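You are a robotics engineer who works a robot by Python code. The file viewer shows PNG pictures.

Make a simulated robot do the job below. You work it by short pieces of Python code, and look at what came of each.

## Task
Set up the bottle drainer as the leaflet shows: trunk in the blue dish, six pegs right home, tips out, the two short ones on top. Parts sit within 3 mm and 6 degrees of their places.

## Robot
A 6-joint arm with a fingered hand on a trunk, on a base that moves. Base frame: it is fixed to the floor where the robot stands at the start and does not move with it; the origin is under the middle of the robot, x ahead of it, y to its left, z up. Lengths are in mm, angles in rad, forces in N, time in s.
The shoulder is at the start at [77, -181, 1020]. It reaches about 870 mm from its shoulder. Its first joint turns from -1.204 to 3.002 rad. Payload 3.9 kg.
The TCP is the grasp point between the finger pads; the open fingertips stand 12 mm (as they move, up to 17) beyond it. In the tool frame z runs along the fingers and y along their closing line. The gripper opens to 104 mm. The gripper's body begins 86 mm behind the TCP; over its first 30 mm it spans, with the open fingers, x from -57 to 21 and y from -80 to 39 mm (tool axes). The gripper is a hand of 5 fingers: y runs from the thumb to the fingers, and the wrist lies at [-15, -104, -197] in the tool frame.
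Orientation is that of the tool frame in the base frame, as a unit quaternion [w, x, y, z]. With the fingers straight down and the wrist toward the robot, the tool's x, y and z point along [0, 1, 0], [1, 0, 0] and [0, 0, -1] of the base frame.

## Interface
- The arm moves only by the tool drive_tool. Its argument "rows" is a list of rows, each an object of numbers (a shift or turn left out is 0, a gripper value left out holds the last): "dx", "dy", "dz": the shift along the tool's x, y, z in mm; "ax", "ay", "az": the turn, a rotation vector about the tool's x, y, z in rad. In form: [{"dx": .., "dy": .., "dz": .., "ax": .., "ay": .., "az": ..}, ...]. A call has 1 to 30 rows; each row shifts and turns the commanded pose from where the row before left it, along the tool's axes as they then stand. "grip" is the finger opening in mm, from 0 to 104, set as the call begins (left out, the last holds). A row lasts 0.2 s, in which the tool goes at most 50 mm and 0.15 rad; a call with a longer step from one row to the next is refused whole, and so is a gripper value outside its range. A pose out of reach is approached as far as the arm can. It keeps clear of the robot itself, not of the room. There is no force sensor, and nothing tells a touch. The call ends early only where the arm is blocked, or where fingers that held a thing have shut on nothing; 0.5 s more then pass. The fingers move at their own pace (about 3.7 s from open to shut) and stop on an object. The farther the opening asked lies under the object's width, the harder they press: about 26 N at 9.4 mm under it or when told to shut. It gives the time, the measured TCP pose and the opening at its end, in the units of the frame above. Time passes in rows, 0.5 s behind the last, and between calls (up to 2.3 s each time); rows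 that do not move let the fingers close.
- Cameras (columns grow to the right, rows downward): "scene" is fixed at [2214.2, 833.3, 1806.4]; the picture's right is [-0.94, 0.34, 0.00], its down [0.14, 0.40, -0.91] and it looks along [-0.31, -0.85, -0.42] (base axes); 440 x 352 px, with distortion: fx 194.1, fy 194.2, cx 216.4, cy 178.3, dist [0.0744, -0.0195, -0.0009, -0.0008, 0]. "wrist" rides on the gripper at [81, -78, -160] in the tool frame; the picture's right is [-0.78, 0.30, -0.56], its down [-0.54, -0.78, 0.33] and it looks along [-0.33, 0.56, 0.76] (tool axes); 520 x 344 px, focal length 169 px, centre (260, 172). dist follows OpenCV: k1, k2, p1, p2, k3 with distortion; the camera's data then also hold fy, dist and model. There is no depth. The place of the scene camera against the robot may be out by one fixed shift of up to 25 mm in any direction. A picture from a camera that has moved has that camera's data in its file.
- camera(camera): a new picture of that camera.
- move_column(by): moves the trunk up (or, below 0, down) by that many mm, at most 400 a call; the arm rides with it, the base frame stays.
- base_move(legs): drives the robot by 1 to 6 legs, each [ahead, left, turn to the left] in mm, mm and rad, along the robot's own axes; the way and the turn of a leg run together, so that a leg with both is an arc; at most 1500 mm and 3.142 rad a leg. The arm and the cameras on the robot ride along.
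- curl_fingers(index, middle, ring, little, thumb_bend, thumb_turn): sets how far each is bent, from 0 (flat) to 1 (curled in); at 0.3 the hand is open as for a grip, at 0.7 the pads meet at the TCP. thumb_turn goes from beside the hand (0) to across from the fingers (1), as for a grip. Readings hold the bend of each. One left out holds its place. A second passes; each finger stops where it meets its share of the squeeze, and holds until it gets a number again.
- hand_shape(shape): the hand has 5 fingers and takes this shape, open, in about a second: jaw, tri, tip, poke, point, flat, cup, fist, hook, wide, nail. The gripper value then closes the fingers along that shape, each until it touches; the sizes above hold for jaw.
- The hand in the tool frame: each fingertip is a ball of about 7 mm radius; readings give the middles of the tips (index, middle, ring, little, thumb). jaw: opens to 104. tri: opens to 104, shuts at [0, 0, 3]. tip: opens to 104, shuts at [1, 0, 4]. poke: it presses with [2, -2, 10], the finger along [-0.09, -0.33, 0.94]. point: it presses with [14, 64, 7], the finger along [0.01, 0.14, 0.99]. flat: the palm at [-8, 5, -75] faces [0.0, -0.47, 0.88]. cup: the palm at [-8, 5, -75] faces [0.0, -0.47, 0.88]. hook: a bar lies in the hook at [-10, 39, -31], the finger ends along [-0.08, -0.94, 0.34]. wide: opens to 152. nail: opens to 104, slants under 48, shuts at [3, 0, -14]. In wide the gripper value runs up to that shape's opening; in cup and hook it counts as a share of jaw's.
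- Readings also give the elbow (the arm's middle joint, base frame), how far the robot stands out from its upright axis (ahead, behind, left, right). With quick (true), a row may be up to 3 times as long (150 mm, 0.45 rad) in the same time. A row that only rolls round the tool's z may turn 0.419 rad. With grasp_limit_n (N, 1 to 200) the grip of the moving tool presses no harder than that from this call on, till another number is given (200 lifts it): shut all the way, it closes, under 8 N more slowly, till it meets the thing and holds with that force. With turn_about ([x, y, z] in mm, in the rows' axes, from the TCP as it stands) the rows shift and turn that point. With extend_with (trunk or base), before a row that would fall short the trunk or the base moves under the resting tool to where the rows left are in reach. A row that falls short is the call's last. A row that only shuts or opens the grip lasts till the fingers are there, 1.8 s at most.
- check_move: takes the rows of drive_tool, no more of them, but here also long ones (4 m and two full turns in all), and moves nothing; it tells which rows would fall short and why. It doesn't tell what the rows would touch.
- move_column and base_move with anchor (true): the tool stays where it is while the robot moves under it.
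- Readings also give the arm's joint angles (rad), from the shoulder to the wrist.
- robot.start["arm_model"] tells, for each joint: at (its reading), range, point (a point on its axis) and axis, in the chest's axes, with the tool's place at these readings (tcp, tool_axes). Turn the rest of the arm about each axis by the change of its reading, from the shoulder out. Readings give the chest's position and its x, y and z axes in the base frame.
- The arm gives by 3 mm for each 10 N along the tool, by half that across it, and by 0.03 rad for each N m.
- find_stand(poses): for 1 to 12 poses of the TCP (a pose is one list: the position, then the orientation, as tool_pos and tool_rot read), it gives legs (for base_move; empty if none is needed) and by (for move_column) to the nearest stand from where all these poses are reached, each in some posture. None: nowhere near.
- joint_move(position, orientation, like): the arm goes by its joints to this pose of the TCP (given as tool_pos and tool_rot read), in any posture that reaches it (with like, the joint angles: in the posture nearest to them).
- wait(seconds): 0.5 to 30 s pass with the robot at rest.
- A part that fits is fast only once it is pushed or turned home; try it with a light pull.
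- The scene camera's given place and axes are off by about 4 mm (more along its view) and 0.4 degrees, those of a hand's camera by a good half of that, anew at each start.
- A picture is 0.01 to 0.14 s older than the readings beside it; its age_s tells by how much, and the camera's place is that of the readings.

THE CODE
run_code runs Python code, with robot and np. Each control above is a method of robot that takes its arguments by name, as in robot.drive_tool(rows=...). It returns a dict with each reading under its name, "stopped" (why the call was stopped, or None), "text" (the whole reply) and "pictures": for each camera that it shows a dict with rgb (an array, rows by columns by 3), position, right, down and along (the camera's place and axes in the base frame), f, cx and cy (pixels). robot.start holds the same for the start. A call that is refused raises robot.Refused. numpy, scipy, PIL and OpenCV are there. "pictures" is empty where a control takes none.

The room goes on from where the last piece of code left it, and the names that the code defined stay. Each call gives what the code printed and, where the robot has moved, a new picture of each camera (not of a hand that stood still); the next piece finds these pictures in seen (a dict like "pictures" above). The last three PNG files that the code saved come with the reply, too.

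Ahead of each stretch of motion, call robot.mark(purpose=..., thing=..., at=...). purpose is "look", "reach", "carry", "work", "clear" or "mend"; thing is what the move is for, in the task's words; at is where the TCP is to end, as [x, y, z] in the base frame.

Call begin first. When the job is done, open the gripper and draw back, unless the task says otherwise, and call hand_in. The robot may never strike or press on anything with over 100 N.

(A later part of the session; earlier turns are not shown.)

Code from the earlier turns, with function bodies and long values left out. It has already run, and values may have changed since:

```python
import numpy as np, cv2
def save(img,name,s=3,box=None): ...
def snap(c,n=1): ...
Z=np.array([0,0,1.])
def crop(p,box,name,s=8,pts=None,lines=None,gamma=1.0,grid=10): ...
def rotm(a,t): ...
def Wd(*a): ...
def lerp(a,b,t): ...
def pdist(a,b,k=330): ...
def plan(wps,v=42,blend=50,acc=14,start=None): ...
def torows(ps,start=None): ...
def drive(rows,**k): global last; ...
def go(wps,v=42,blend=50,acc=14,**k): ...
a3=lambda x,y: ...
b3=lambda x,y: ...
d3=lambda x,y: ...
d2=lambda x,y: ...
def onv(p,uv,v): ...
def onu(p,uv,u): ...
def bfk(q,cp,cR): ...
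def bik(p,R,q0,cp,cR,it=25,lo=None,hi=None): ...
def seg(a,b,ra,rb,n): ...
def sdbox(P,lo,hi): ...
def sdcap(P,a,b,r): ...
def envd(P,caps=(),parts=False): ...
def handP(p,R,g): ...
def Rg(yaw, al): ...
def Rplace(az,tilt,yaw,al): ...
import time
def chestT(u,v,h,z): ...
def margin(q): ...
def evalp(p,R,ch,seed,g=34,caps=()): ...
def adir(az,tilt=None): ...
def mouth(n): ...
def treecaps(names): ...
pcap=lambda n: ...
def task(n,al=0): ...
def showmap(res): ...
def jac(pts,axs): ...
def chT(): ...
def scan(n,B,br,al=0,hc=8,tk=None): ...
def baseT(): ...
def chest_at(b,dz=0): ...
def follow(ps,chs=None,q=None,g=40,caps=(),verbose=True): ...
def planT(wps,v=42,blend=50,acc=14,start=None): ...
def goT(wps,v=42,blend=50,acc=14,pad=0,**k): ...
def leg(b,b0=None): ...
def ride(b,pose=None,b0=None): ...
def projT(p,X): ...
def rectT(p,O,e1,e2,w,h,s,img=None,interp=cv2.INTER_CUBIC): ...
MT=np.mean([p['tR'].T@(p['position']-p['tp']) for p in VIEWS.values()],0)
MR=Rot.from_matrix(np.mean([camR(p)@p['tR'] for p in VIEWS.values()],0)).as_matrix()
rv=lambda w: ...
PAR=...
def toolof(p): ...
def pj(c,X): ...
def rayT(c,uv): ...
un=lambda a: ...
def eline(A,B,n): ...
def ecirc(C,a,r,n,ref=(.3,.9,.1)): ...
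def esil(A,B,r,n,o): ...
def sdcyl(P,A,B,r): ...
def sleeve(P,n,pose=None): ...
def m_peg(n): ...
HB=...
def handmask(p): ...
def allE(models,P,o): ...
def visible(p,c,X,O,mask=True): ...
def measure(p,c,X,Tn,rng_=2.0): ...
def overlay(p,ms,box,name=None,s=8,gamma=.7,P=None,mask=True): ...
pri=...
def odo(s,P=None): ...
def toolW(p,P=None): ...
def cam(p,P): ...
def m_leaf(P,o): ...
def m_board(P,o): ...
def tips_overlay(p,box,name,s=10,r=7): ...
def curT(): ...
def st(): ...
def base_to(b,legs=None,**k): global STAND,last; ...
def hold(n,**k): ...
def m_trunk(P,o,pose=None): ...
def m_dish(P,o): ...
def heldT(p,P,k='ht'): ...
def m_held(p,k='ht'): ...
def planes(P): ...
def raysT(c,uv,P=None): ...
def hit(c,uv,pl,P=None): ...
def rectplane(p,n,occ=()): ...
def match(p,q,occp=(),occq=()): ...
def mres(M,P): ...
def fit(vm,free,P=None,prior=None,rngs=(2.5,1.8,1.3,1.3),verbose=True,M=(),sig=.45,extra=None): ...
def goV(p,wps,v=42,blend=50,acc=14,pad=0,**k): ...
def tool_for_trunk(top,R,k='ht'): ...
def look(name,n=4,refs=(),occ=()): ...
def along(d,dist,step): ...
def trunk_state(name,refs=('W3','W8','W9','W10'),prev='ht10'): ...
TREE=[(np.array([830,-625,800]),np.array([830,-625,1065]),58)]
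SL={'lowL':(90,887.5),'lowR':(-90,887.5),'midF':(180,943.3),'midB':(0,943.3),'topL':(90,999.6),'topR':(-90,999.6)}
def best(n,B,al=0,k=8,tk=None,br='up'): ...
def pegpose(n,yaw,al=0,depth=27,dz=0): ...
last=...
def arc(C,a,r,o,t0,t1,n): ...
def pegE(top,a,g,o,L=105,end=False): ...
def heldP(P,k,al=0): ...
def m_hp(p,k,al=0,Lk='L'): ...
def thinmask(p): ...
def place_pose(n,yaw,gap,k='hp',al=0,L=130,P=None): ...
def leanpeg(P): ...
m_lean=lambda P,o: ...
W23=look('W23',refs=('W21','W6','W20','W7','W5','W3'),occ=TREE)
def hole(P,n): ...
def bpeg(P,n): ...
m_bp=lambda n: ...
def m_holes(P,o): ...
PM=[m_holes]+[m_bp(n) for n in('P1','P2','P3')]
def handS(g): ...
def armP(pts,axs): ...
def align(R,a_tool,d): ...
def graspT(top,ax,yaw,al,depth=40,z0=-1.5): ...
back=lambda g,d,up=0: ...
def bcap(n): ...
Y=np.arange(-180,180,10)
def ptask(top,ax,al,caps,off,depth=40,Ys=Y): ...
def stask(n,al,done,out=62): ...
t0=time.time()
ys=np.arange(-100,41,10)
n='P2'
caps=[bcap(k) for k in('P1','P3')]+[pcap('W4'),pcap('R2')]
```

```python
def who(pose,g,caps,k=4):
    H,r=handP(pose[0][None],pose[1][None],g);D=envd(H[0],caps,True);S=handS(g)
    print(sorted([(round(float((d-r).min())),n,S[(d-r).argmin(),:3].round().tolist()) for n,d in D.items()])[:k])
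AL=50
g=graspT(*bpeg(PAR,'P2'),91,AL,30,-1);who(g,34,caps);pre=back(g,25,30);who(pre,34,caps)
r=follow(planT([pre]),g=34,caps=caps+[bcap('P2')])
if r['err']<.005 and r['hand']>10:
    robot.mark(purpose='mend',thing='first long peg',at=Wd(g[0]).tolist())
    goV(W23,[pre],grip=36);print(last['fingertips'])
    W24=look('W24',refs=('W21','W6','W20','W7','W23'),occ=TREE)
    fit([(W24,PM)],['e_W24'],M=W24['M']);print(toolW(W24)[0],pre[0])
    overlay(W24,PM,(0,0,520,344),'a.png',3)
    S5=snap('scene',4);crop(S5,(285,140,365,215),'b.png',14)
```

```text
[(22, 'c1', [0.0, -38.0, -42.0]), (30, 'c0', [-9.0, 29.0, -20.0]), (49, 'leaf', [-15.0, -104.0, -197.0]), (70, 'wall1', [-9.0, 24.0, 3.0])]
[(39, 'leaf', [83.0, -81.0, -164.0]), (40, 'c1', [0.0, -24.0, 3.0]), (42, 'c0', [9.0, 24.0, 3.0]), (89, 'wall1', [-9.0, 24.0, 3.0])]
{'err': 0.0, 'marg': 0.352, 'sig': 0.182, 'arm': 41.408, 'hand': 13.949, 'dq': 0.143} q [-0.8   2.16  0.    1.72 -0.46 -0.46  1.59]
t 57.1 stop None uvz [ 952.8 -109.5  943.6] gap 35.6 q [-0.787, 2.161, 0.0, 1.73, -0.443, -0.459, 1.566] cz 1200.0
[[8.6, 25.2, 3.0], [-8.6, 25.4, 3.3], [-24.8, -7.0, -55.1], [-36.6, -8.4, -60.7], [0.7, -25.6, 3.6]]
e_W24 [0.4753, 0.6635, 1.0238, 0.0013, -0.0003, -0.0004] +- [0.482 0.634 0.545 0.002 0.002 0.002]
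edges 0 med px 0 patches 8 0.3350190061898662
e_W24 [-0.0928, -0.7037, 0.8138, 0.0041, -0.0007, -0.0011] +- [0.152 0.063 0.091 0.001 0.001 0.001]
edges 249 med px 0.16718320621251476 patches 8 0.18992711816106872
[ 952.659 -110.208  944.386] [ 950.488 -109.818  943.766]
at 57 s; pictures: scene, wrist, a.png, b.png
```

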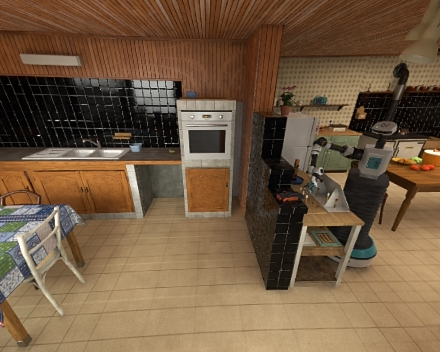

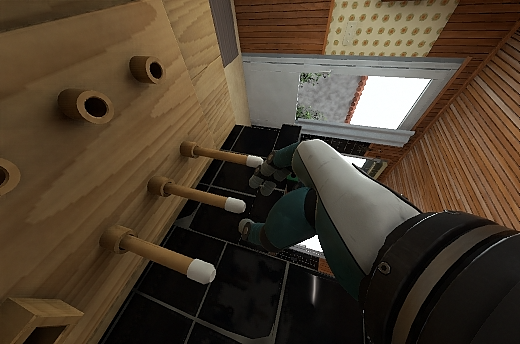

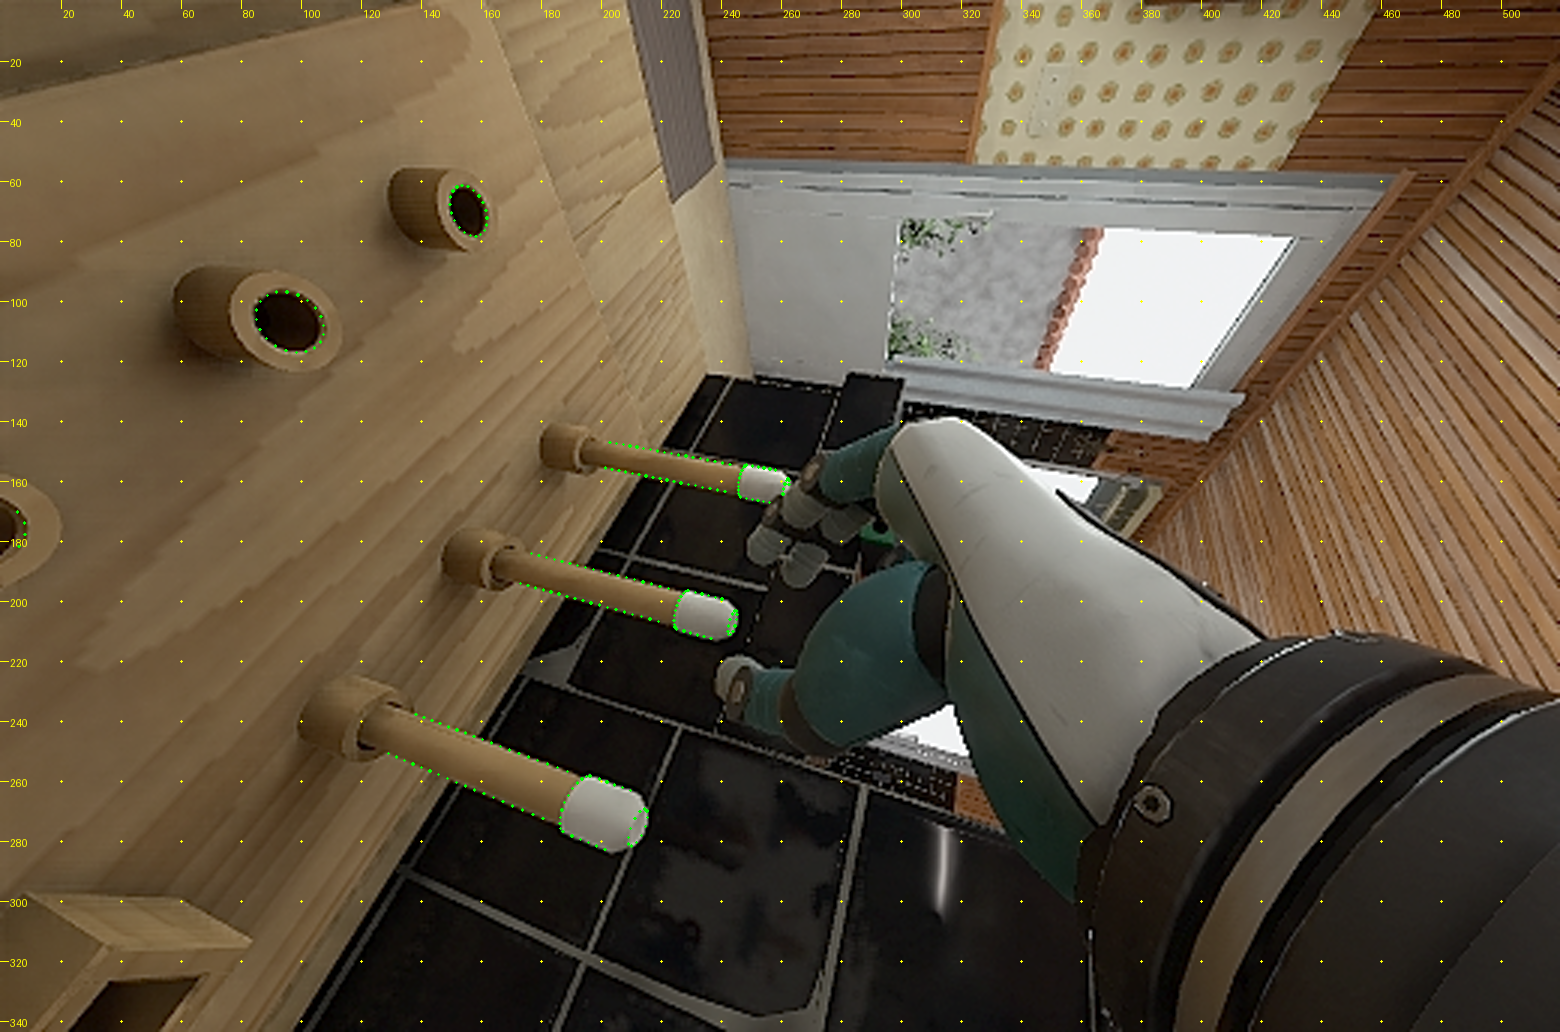

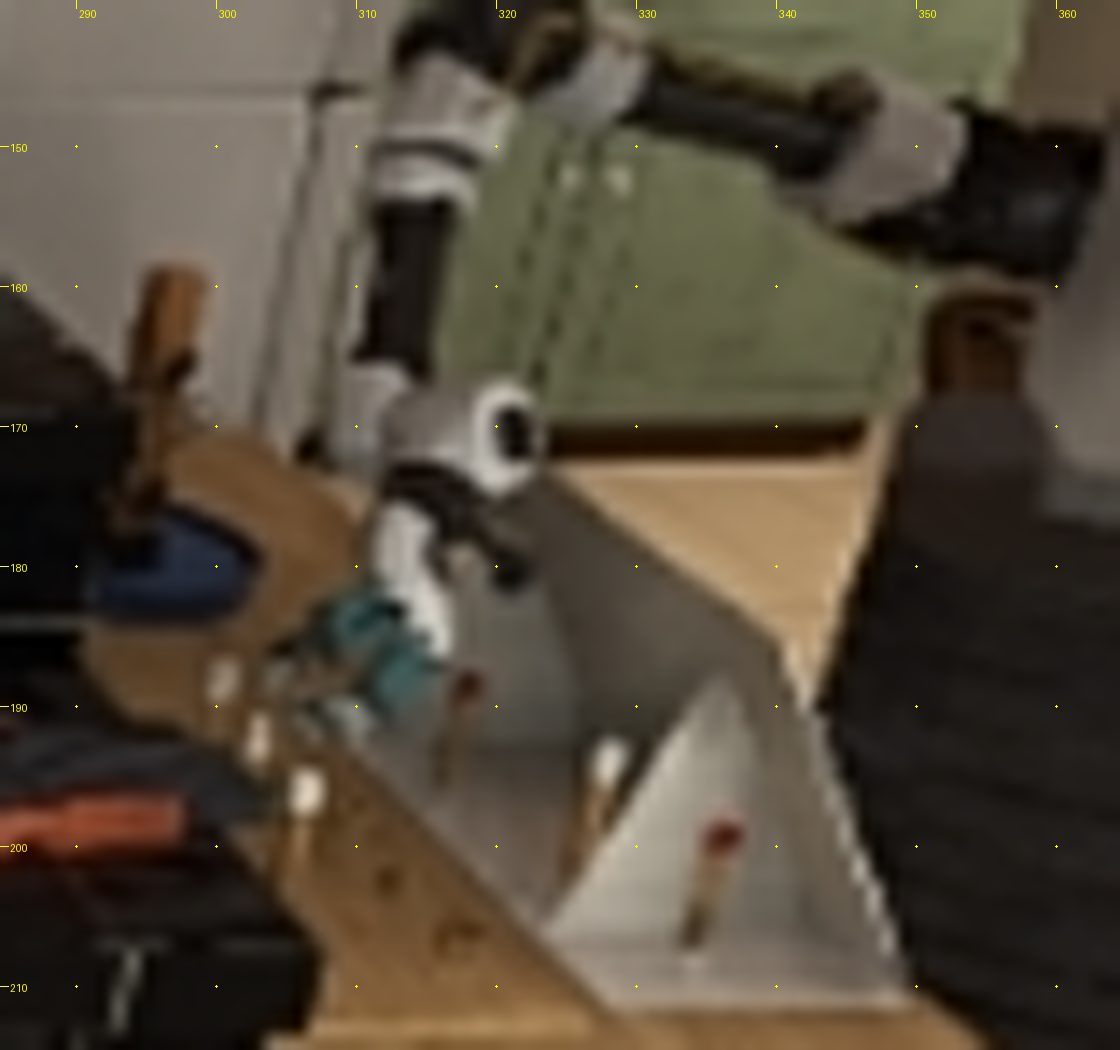

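```python
def armP(pts,axs):
    w5=pts[:,4]-61.7*axs[:,4];t=np.linspace(0,1,7)[None,:,None]
    P=np.concatenate([pts[:,3][:,None]*(1-t)+w5[:,None]*t,pts[:,1][:,None]*(1-t)+pts[:,2][:,None]*t,(pts[:,4]+32*axs[:,4])[:,None]],1);return P,np.r_[[48,48,36,36,36,42,46],[60]*7,42]
r=follow(planT([g]),g=34,caps=caps)
goV(W24,[g],v=20,acc=9)
W25=look('W25',refs=('W24',));fit([(W25,PM)],['e_W25'],M=W25['M'])
tp,tR=toolW(W25);t,a=bpeg(PAR,'P2');print('peg grasp pt in tool',tR.T@(t-a*30-tp),tR.T@-a)
overlay(W25,PM,(150,130,320,280),'a.png',7)
```

```text
{'err': 0.0, 'marg': 0.171, 'sig': 0.179, 'arm': 26.716, 'hand': 21.937, 'dq': 0.131} q [-0.98  2.27  0.    1.54 -0.69 -0.48  1.96]
t 58.6 stop None uvz [ 968.3 -109.9  895.8] gap 35.6 q [-0.969, 2.264, 0.0, 1.564, -0.66, -0.497, 1.909] cz 1200.0
e_W25 [0.1664, 0.6371, 1.5873, 0.0035, 0.0001, -0.0012] +- [0.426 0.347 0.471 0.002 0.002 0.002]
edges 0 med px 0 patches 5 1.1381354310460416
e_W25 [0.0659, 0.4908, 1.484, 0.004, -0.0008, -0.0011] +- [0.098 0.043 0.084 0.001 0.001 0.001]
edges 201 med px 0.1659027855508064 patches 5 1.138786122403952
peg grasp pt in tool [-1.034 -0.126 -0.289] [ 0.768 -0.003  0.64 ]
at 59 s; pictures: scene, wrist, a.png
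```

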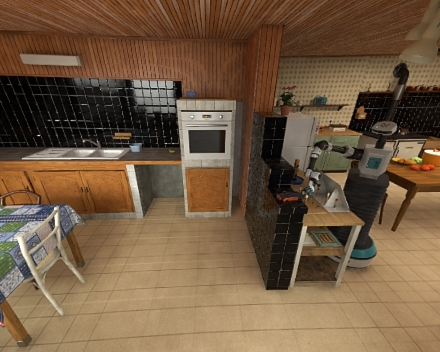

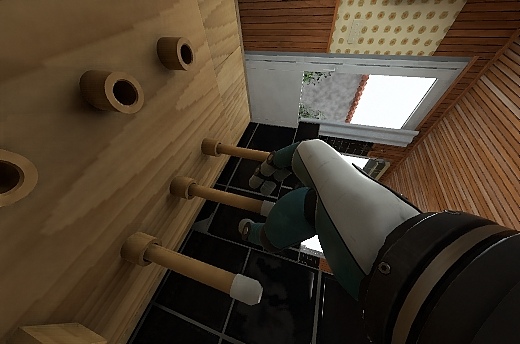

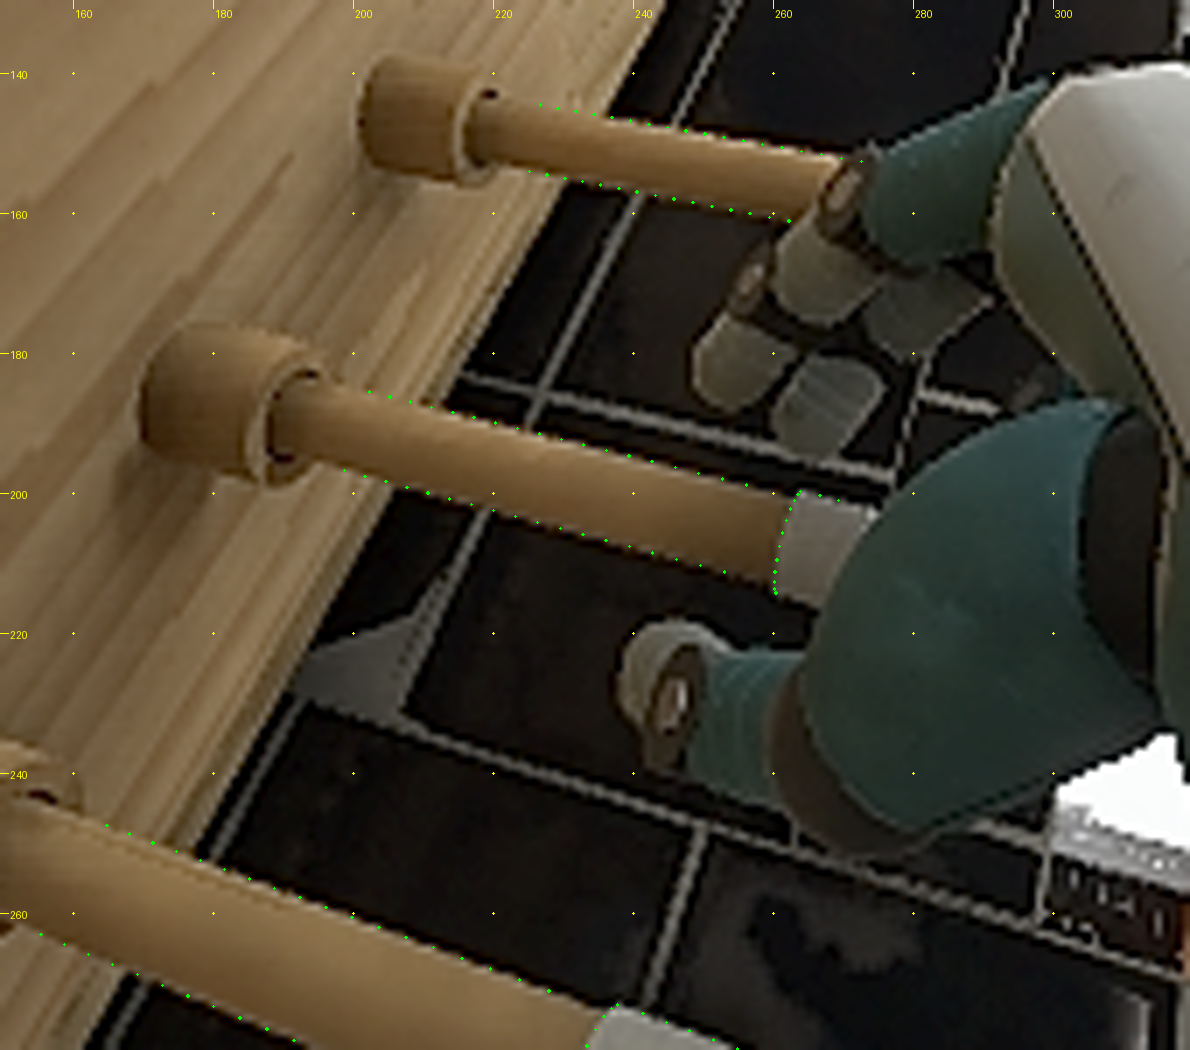

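```python
hold(1,grip=0,grasp_limit_n=20);print(last['fingertips'],last['bend'])
W26=look('W26',refs=('W25',));fit([(W26,[PM[0],PM[1],PM[3]])],['e_W26'],M=W26['M'])
overlay(W26,PM,(160,150,300,250),'a.png',10)
```

```text
t 60.6 stop None uvz [ 967.6 -108.5  895.6] gap 3.2 q [-0.969, 2.264, 0.0, 1.564, -0.661, -0.494, 1.913] cz 1198.3
[[8.6, 7.0, 5.1], [-10.2, 6.9, 3.4], [-24.7, -6.6, -62.3], [-35.3, -7.6, -67.0], [-0.4, -13.9, 2.6]] [0.67, 0.7, 0.99, 1.0, 0.66, 1.0]
e_W26 [0.8022, -0.5459, 1.2776, 0.0019, 0.0009, -0.0017] +- [0.392 0.323 0.436 0.002 0.002 0.002]
edges 0 med px 0 patches 5 0.6170965382804094
e_W26 [0.8089, -1.0957, 1.1085, 0.0033, -0.0, 0.0003] +- [0.124 0.047 0.083 0.001 0.001 0.001]
edges 157 med px 0.1709479619158122 patches 5 0.6431757873649371
at 61 s; pictures: scene, wrist, a.png
```

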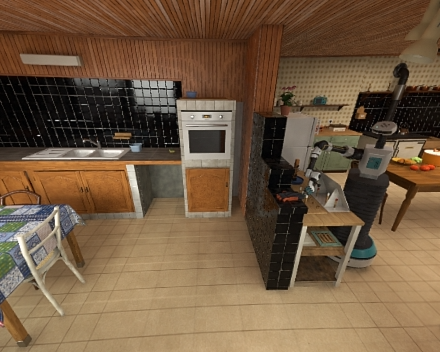

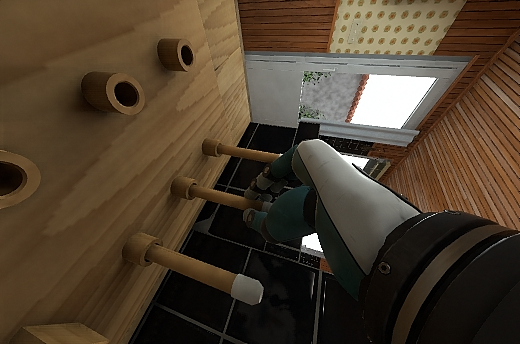

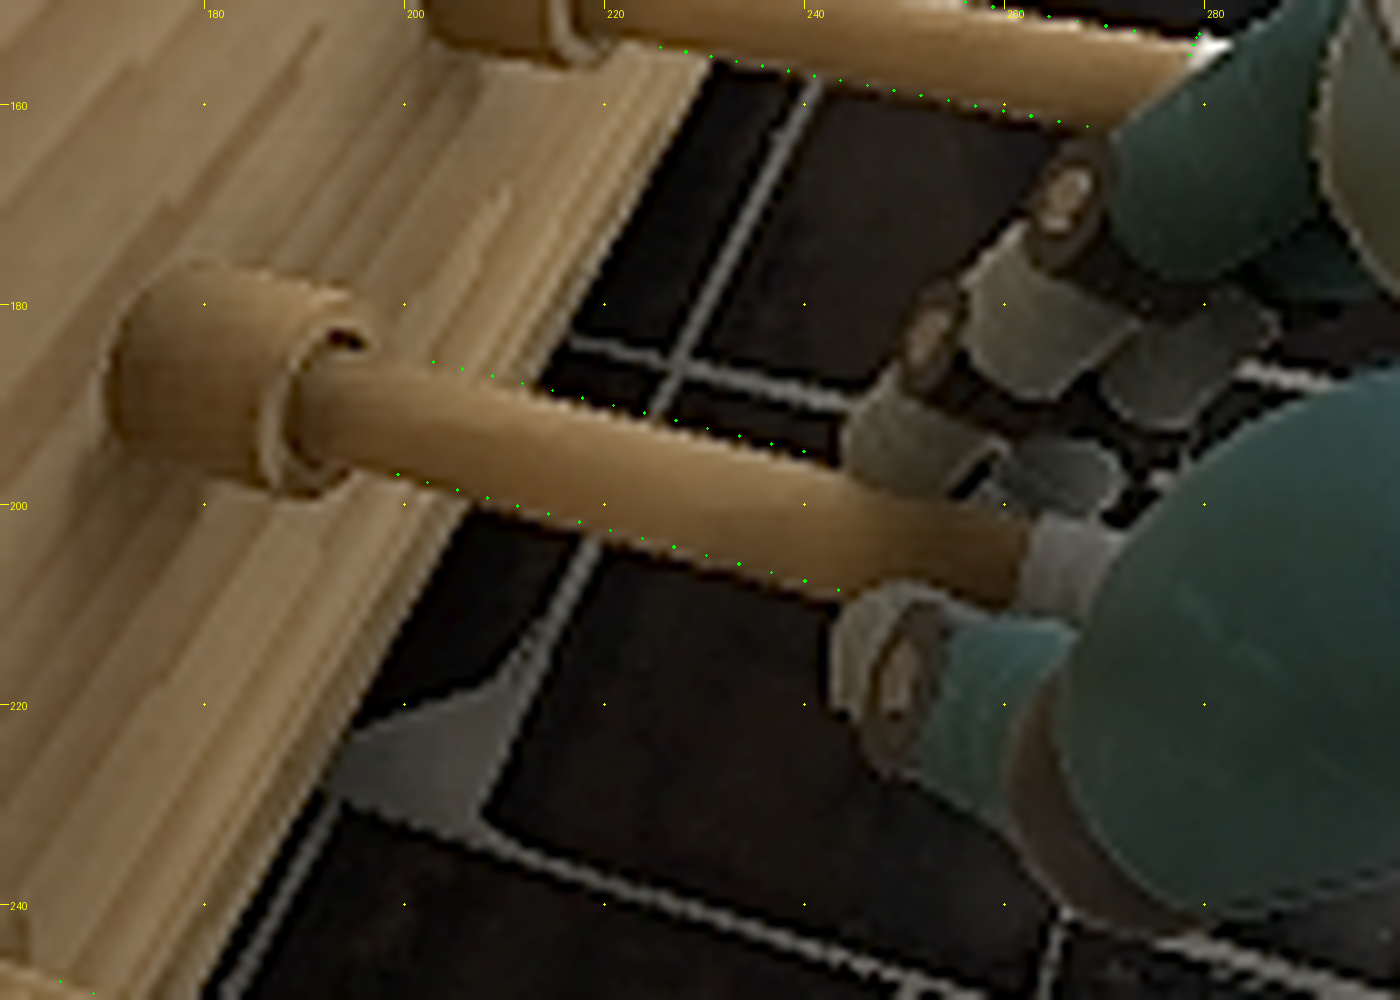

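```python
def thinmask(p):
    m=np.zeros((344,520),np.uint8);c=(MT+PAR['mt'],rv(PAR['mr'])@MR);ft=np.array(p['rd']['fingertips']);d=pj(c,ft[4])-pj(c,np.array([-.4,-13.9,2.6]))
    th=np.array([[241,210],[249,207],[258,209],[267,210],[272,200],[280,191],[292,185],[300,240],[258,236],[241,220]],float);th[[0,1,2,3,9]]+=d*[[1],[1],[.8],[.5],[1]]
    for poly in (HB,th.round().astype(int)): cv2.fillPoly(m,[np.array(poly)],1)
    p['hm']=m
def hp_from(p,top,ax,al):
    tp,tR=toolW(p);G=rotm(np.array([0,1.,0]),np.radians(al));t=G.T@(tR.T@(top-tp)-[0,0,3.5]);a=G.T@tR.T@-ax;s=-t[2]/a[2];g_=t+a*s
    return np.array([g_[0],g_[1],s,a[0]/a[2],a[1]/a[2]])
def fit_hp(p,h0,sg,Lk='L',rngs=(4,3,2,1.3,1.3),extra=()):
    thinmask(p);k='hp'+p['name'];PAR[k]=np.array(h0,float);pri[k]=(PAR[k].copy(),sg)
    fit([(p,[m_hp(p,k,AL,Lk)])],[k]+list(extra),rngs=rngs);return k
h0=hp_from(W26,*bpeg(PAR,'P2'),AL);print(h0)
k26=fit_hp(W26,h0,[.7,3,1,.007,.03],105)
tp,tR=toolW(W26);up_=tR.T@Z
robot.mark(purpose='carry',thing='first long peg',at=Wd(830,-533,944).tolist())
drive(along(up_,14,7));print(last['fingertips'])
W27=look('W27',refs=('W25',));fit([(W27,[PM[0],PM[1],PM[3]])],['e_W27'],M=W27['M'])
k27=fit_hp(W27,PAR[k26],[.7,3,1,.007,.03],105)
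overlay(W27,[m_hp(W27,k26,AL,105)],(150,150,300,250),'a.png',9)
```

```text
[ 2.271  0.087 33.828 -0.002 -0.005]
hpW26 [2.2553, -1.281, 33.8272, -0.0023, 0.0017] +- [0.666 0.353 0.265 0.007 0.005]
edges 40 med px 0.06940610764001551 patches 0 0
t 61.7 stop None uvz [ 968.6 -108.8  910.4] gap 2.7 q [-0.918, 2.239, 0.0, 1.588, -0.635, -0.464, 1.857] cz 1198.3
[[8.5, 8.6, 5.6], [-8.9, 7.0, 3.8], [-24.7, -4.6, -65.9], [-37.9, -6.0, -70.0], [-0.4, -13.9, 2.6]]
e_W27 [0.0986, -0.1063, 1.5581, 0.0023, 0.0013, -0.0013] +- [0.386 0.28  0.43  0.002 0.002 0.002]
edges 0 med px 0 patches 5 0.62684721910269
e_W27 [0.3668, -0.5875, 1.3491, 0.0036, 0.0002, 0.0011] +- [0.133 0.049 0.09  0.001 0.001 0.001]
edges 165 med px 0.1207138187812711 patches 5 0.507094341758122
hpW27 [2.2872, -1.0402, 33.4392, -0.0027, -0.0023] +- [0.664 0.349 0.253 0.007 0.005]
edges 41 med px 0.0735680478759337 patches 0 0
at 62 s; pictures: scene, wrist, a.png
```

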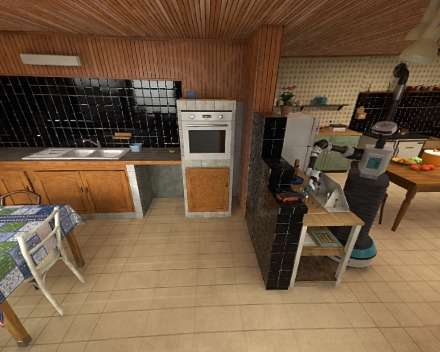

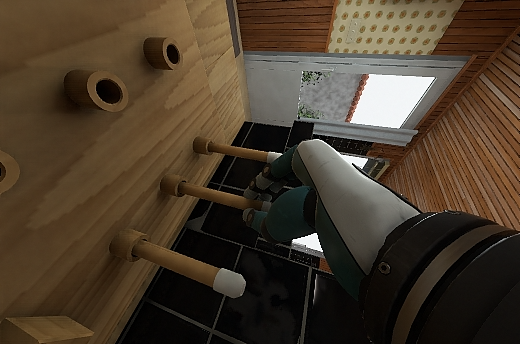

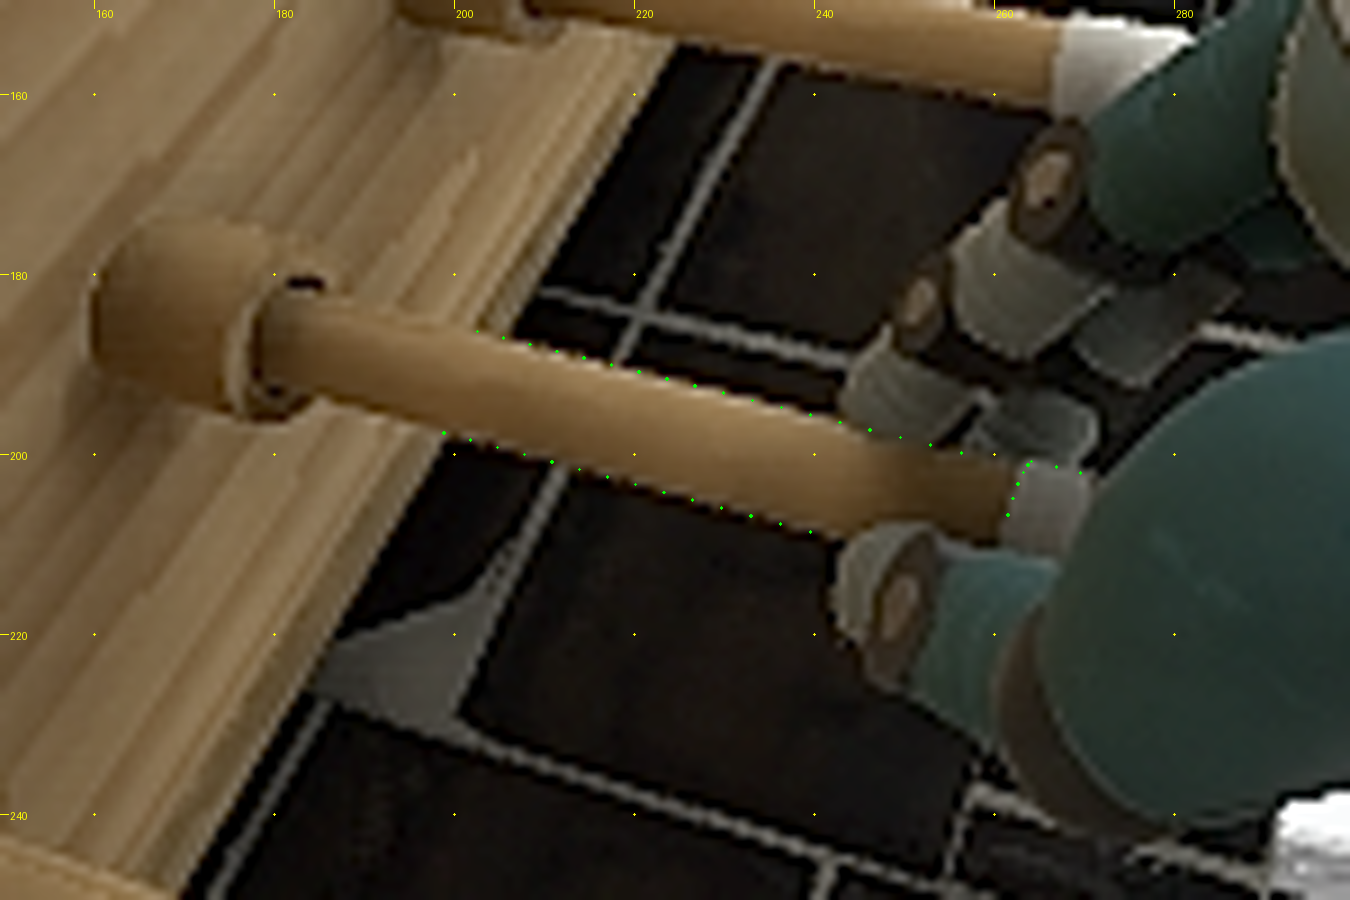

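```python
HELD=None   # (top, axis, L) in the tool frame
_handS=handS
def handP(p,R,g):
    S=handS(g)
    if HELD is not None: t,a,L=HELD;S=np.vstack([S,seg(t+a*40,t+a*(L-7),7,7,6)])
    return p[:,None]+S[:,:3]@R.transpose(0,2,1),S[:,3]
def ride_check(q,pose,bs,g,caps,b0=None,dz=0):
    b0=baseT() if b0 is None else b0;C=[chest_at(b,dz) for b in bs];ps=[ride(b,pose,b0) for b in bs]
    _,_,pts,axs=bfk(np.tile(q,(len(bs),1)),np.array([c[0] for c in C]),np.array([c[1] for c in C]));P,r=armP(pts,axs);H,rh=handP(np.array([p[0] for p in ps]),np.array([p[1] for p in ps]),g)
    return min((envd(P,caps)-r).min(),(envd(H,caps)-rh).min())
def okf(r,c=18): return r['err']<.005 and r['marg']>.05 and r['sig']>.09 and r['arm']>c and r['hand']>c
def transit(first,b,pre,caps,g=14,ts=(0,.25,.5,.75,1),zs=(0,40,80,120,160),c=18,start=None,quiet=False):
    b0=baseT();s=start or curT();inv=ride(b0,pre[0],b);out=[];bs=[b0+(b-b0)*t for t in np.linspace(0,1,14)]
    for t in ts:
        for dz in zs:
            m=lerp(first[-1],inv,t);m=(m[0]+Z*dz,m[1]);w1=first+([m] if t or dz else [])
            p1=planT(w1,start=s,blend=25);r1=follow(p1,g=g,caps=caps,verbose=False)
            if not okf(r1,c): continue
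            cr=ride_check(r1['q'],m,bs,g,caps)
            if cr<c+12: continue
            p2=planT(pre,start=ride(b,m),blend=40);r2=follow(p2,chest_at(b),r1['q'],g=g,caps=caps,verbose=False)
            if not okf(r2,c): continue
            out.append((len(p1)+len(p2),t,dz,round(cr),round(min(r1['arm'],r1['hand'])),round(min(r2['arm'],r2['hand'])),round(min(r1['sig'],r2['sig']),2),w1,r2['q']))
    out.sort(key=lambda o:o[0])
    if not quiet:
        for o in out[:4]: print(b,o[:7])
    return out
HELD=heldP(PAR,k27,AL)+(134,)
caps=[bcap('P1'),bcap('P3'),pcap('W4'),pcap('R2')]+treecaps([])
s=toolW(W27);first=[(s[0]+Z*50,s[1])]
for h in(13,16,19):
  for y in (85,100):
    b=np.r_[baseT()[:2],h];o=transit(first,b,[place_pose('lowL',y,35,k27,AL,134)],caps,start=s)
    if o: H_=HELD;HELD=None;print(y,end=' ');follow(planT([place_pose('lowL',y,-40,k27,AL,134)],start=place_pose('lowL',y,35,k27,AL,134),v=15),chest_at(b),o[0][-1],g=30,caps=caps);HELD=H_
```

```text
[ 260.673 -300.032   13.   ] (15, 0.25, 120, 46, 27, 22, np.float64(0.13))
[ 260.673 -300.032   13.   ] (16, 0.25, 160, 46, 28, 20, np.float64(0.13))
[ 260.673 -300.032   13.   ] (17, 0, 120, 42, 28, 22, np.float64(0.13))
[ 260.673 -300.032   13.   ] (18, 0, 160, 42, 28, 22, np.float64(0.13))
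85 {'err': 0.0, 'marg': 0.203, 'sig': 0.216, 'arm': 79.068, 'hand': 27.499, 'dq': 0.045} q [-0.71  2.18  0.    2.14  0.18 -0.59  0.16]
[ 260.673 -300.032   13.   ] (16, 0.25, 120, 45, 29, 25, np.float64(0.12))
[ 260.673 -300.032   13.   ] (17, 0.25, 160, 45, 28, 19, np.float64(0.12))
[ 260.673 -300.032   13.   ] (19, 0, 120, 42, 28, 23, np.float64(0.13))
[ 260.673 -300.032   13.   ] (20, 0, 160, 42, 28, 24, np.float64(0.13))
100 {'err': 0.0, 'marg': 0.22, 'sig': 0.172, 'arm': 89.8, 'hand': 16.994, 'dq': 0.045} q [-0.62  2.16  0.    2.13  0.67 -0.37 -0.44]
[ 260.673 -300.032   16.   ] (15, 0.25, 120, 60, 28, 22, np.float64(0.13))
[ 260.673 -300.032   16.   ] (16, 0.25, 160, 70, 28, 22, np.float64(0.13))
[ 260.673 -300.032   16.   ] (16, 0.5, 160, 51, 21, 20, np.float64(0.13))
[ 260.673 -300.032   16.   ] (17, 0, 120, 42, 28, 22, np.float64(0.13))
85 {'err': 0.0, 'marg': 0.241, 'sig': 0.196, 'arm': 83.494, 'hand': 27.499, 'dq': 0.049} q [-0.65  2.01  0.    2.19  0.27 -0.67 -0.04]
[ 260.673 -300.032   16.   ] (15, 0.5, 80, 41, 20, 25, np.float64(0.12))
[ 260.673 -300.032   16.   ] (15, 0.5, 120, 36, 24, 25, np.float64(0.12))
[ 260.673 -300.032   16.   ] (16, 0.25, 120, 60, 29, 25, np.float64(0.12))
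[ 260.673 -300.032   16.   ] (16, 0.5, 160, 49, 26, 18, np.float64(0.12))
100 {'err': 0.0, 'marg': 0.274, 'sig': 0.178, 'arm': 85.117, 'hand': 16.994, 'dq': 0.051} q [-0.53  1.98  0.    2.18  0.8  -0.51 -0.64]
[ 260.673 -300.032   19.   ] (14, 0.5, 120, 51, 19, 22, np.float64(0.13))
[ 260.673 -300.032   19.   ] (15, 0.25, 120, 60, 28, 22, np.float64(0.13))
[ 260.673 -300.032   19.   ] (16, 0.25, 160, 76, 28, 22, np.float64(0.13))
[ 260.673 -300.032   19.   ] (16, 0.5, 160, 66, 22, 22, np.float64(0.13))
85 {'err': 0.0, 'marg': 0.197, 'sig': 0.156, 'arm': 88.85, 'hand': 27.499, 'dq': 0.057} q [-0.56  1.79  0.    2.24  0.37 -0.78 -0.28]
[ 260.673 -300.032   19.   ] (15, 0.5, 80, 43, 21, 25, np.float64(0.12))
[ 260.673 -300.032   19.   ] (15, 0.5, 120, 49, 25, 25, np.float64(0.12))
[ 260.673 -300.032   19.   ] (16, 0.25, 120, 60, 29, 25, np.float64(0.12))
[ 260.673 -300.032   19.   ] (16, 0.5, 160, 64, 26, 25, np.float64(0.12))
100 {'err': 0.0, 'marg': 0.236, 'sig': 0.125, 'arm': 80.356, 'hand': 16.994, 'dq': 0.063} q [-0.38  1.73  0.    2.22  0.9  -0.73 -0.88]
at 62 s; pictures: none, as the robot has not moved
```

```python
b=np.r_[baseT()[:2],15];YAW=85
o=transit(first,b,[place_pose('lowL',YAW,35,k27,AL,134)],caps,ts=(.25,),zs=(120,),start=s)[0]
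goV(W27,o[7],blend=25,acc=10)
W28=look('W28',refs=('W23','W20','W24'))
k28=fit_hp(W28,PAR[k27],[.5,1,1,.01,.05],extra=['L'])
overlay(W28,[m_hp(W28,k28,AL)],(165,170,285,235),'a.png',11)
```

```text
[ 260.673 -300.032   15.   ] (15, 0.25, 120, 60, 27, 22, np.float64(0.13))
t 64.6 stop None uvz [ 931.9 -108.2 1087.8] gap 0.0 q [-0.312, 2.105, 0.0, 2.044, 0.552, -0.489, 0.367] cz 1198.3
e_W28 [0.0588, 0.7304, 1.2069, 0.002, -0.0007, -0.0004] +- [0.572 0.641 0.61  0.002 0.002 0.002]
edges 0 med px 0 patches 12 0.33399488352109963
hpW28 [2.3112, -1.2312, 33.0072, -0.0017, 0.0435] +- [0.487 0.353 0.819 0.01  0.008]
L [133.0] +- [3.]
edges 50 med px 0.30144200170686747 patches 0 0
at 65 s; pictures: scene, wrist, a.png
```

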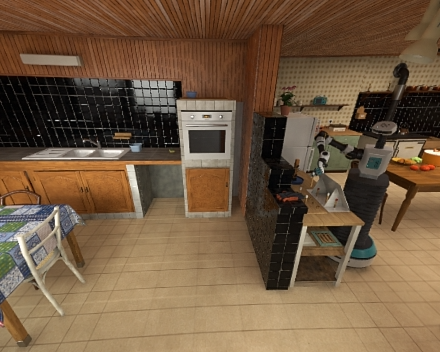

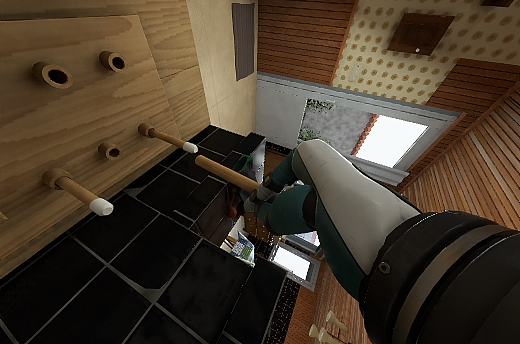

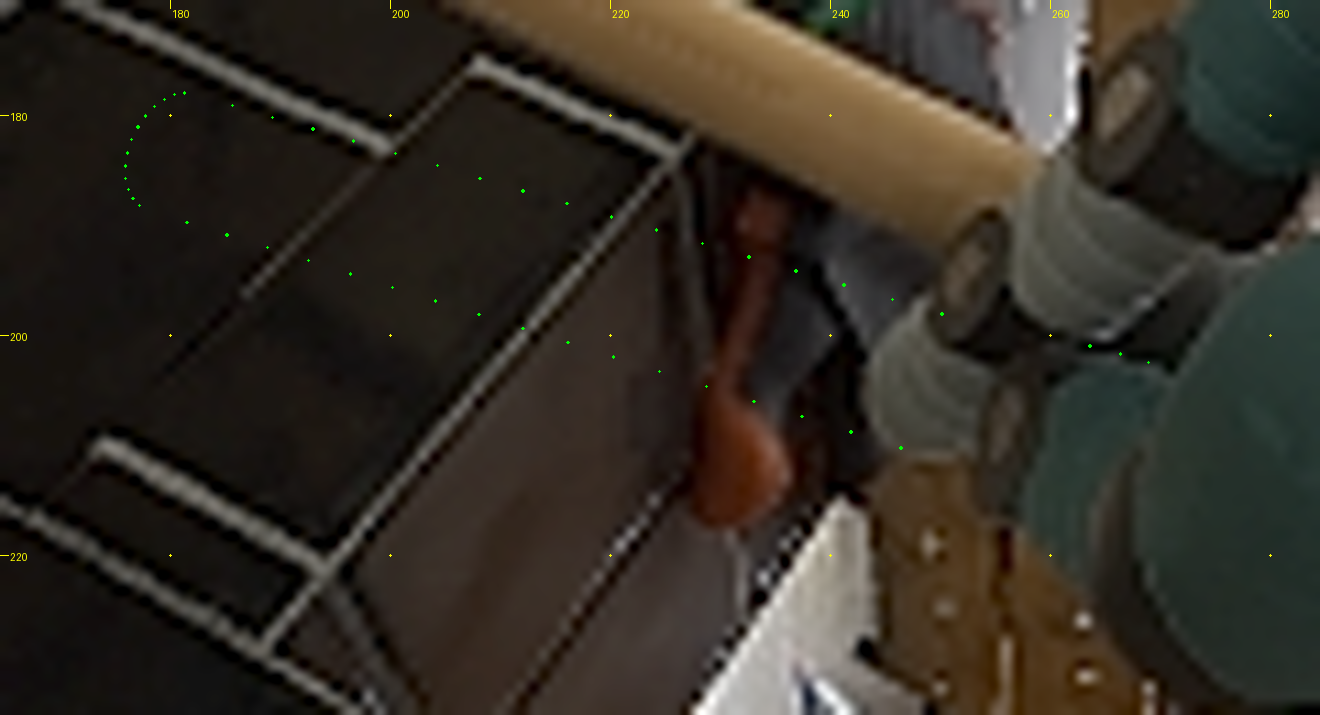

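```python
print(last['text'])
W29=look('W29')
crop(W29,(170,130,320,250),'a.png',9,gamma=.6,grid=20);save(W29['rgb'],'c.png',3)
S5=snap('scene',6);crop(S5,(285,140,345,215),'b.png',16)
```

```text
time: 64.6
tool_pos: [851.9, -388.5, 1088.3]
tool_rot: [0.436, 0.04, 0.892, -0.113]
finger_gap: 0.0
shape: tri
bend: [0.72, 0.7, 1.0, 1.0, 0.73, 1.0]
fingertips: [[5.4, -3.7, 2.4], [-9.2, 6.8, 5.4], [-24.7, -4.6, -65.9], [-37.9, -6.0, -70.0], [-2.5, -0.7, 0.7]]
joint angles: [-0.312, 2.105, 0.0, 2.044, 0.552, -0.489, 0.367]
elbow: [512.6, -676.7, 1344.2]
joints allow a turn about the tool's z of: [1.745, -0.349]
trunk travel left (down, up): [-304.0, 153.0]
robot x, y, heading: [155.2, -365.9, 0.607]
stands out: [587.0, 300.0, 284.0, 549.0]
chest position: [146.3, -373.1, 1198.3]
chest axes: [[0.8197, 0.5692, -0.0643], [-0.5702, 0.8215, 0.0037], [0.0549, 0.0336, 0.9979]]
at 65 s; pictures: a.png, c.png, b.png
```

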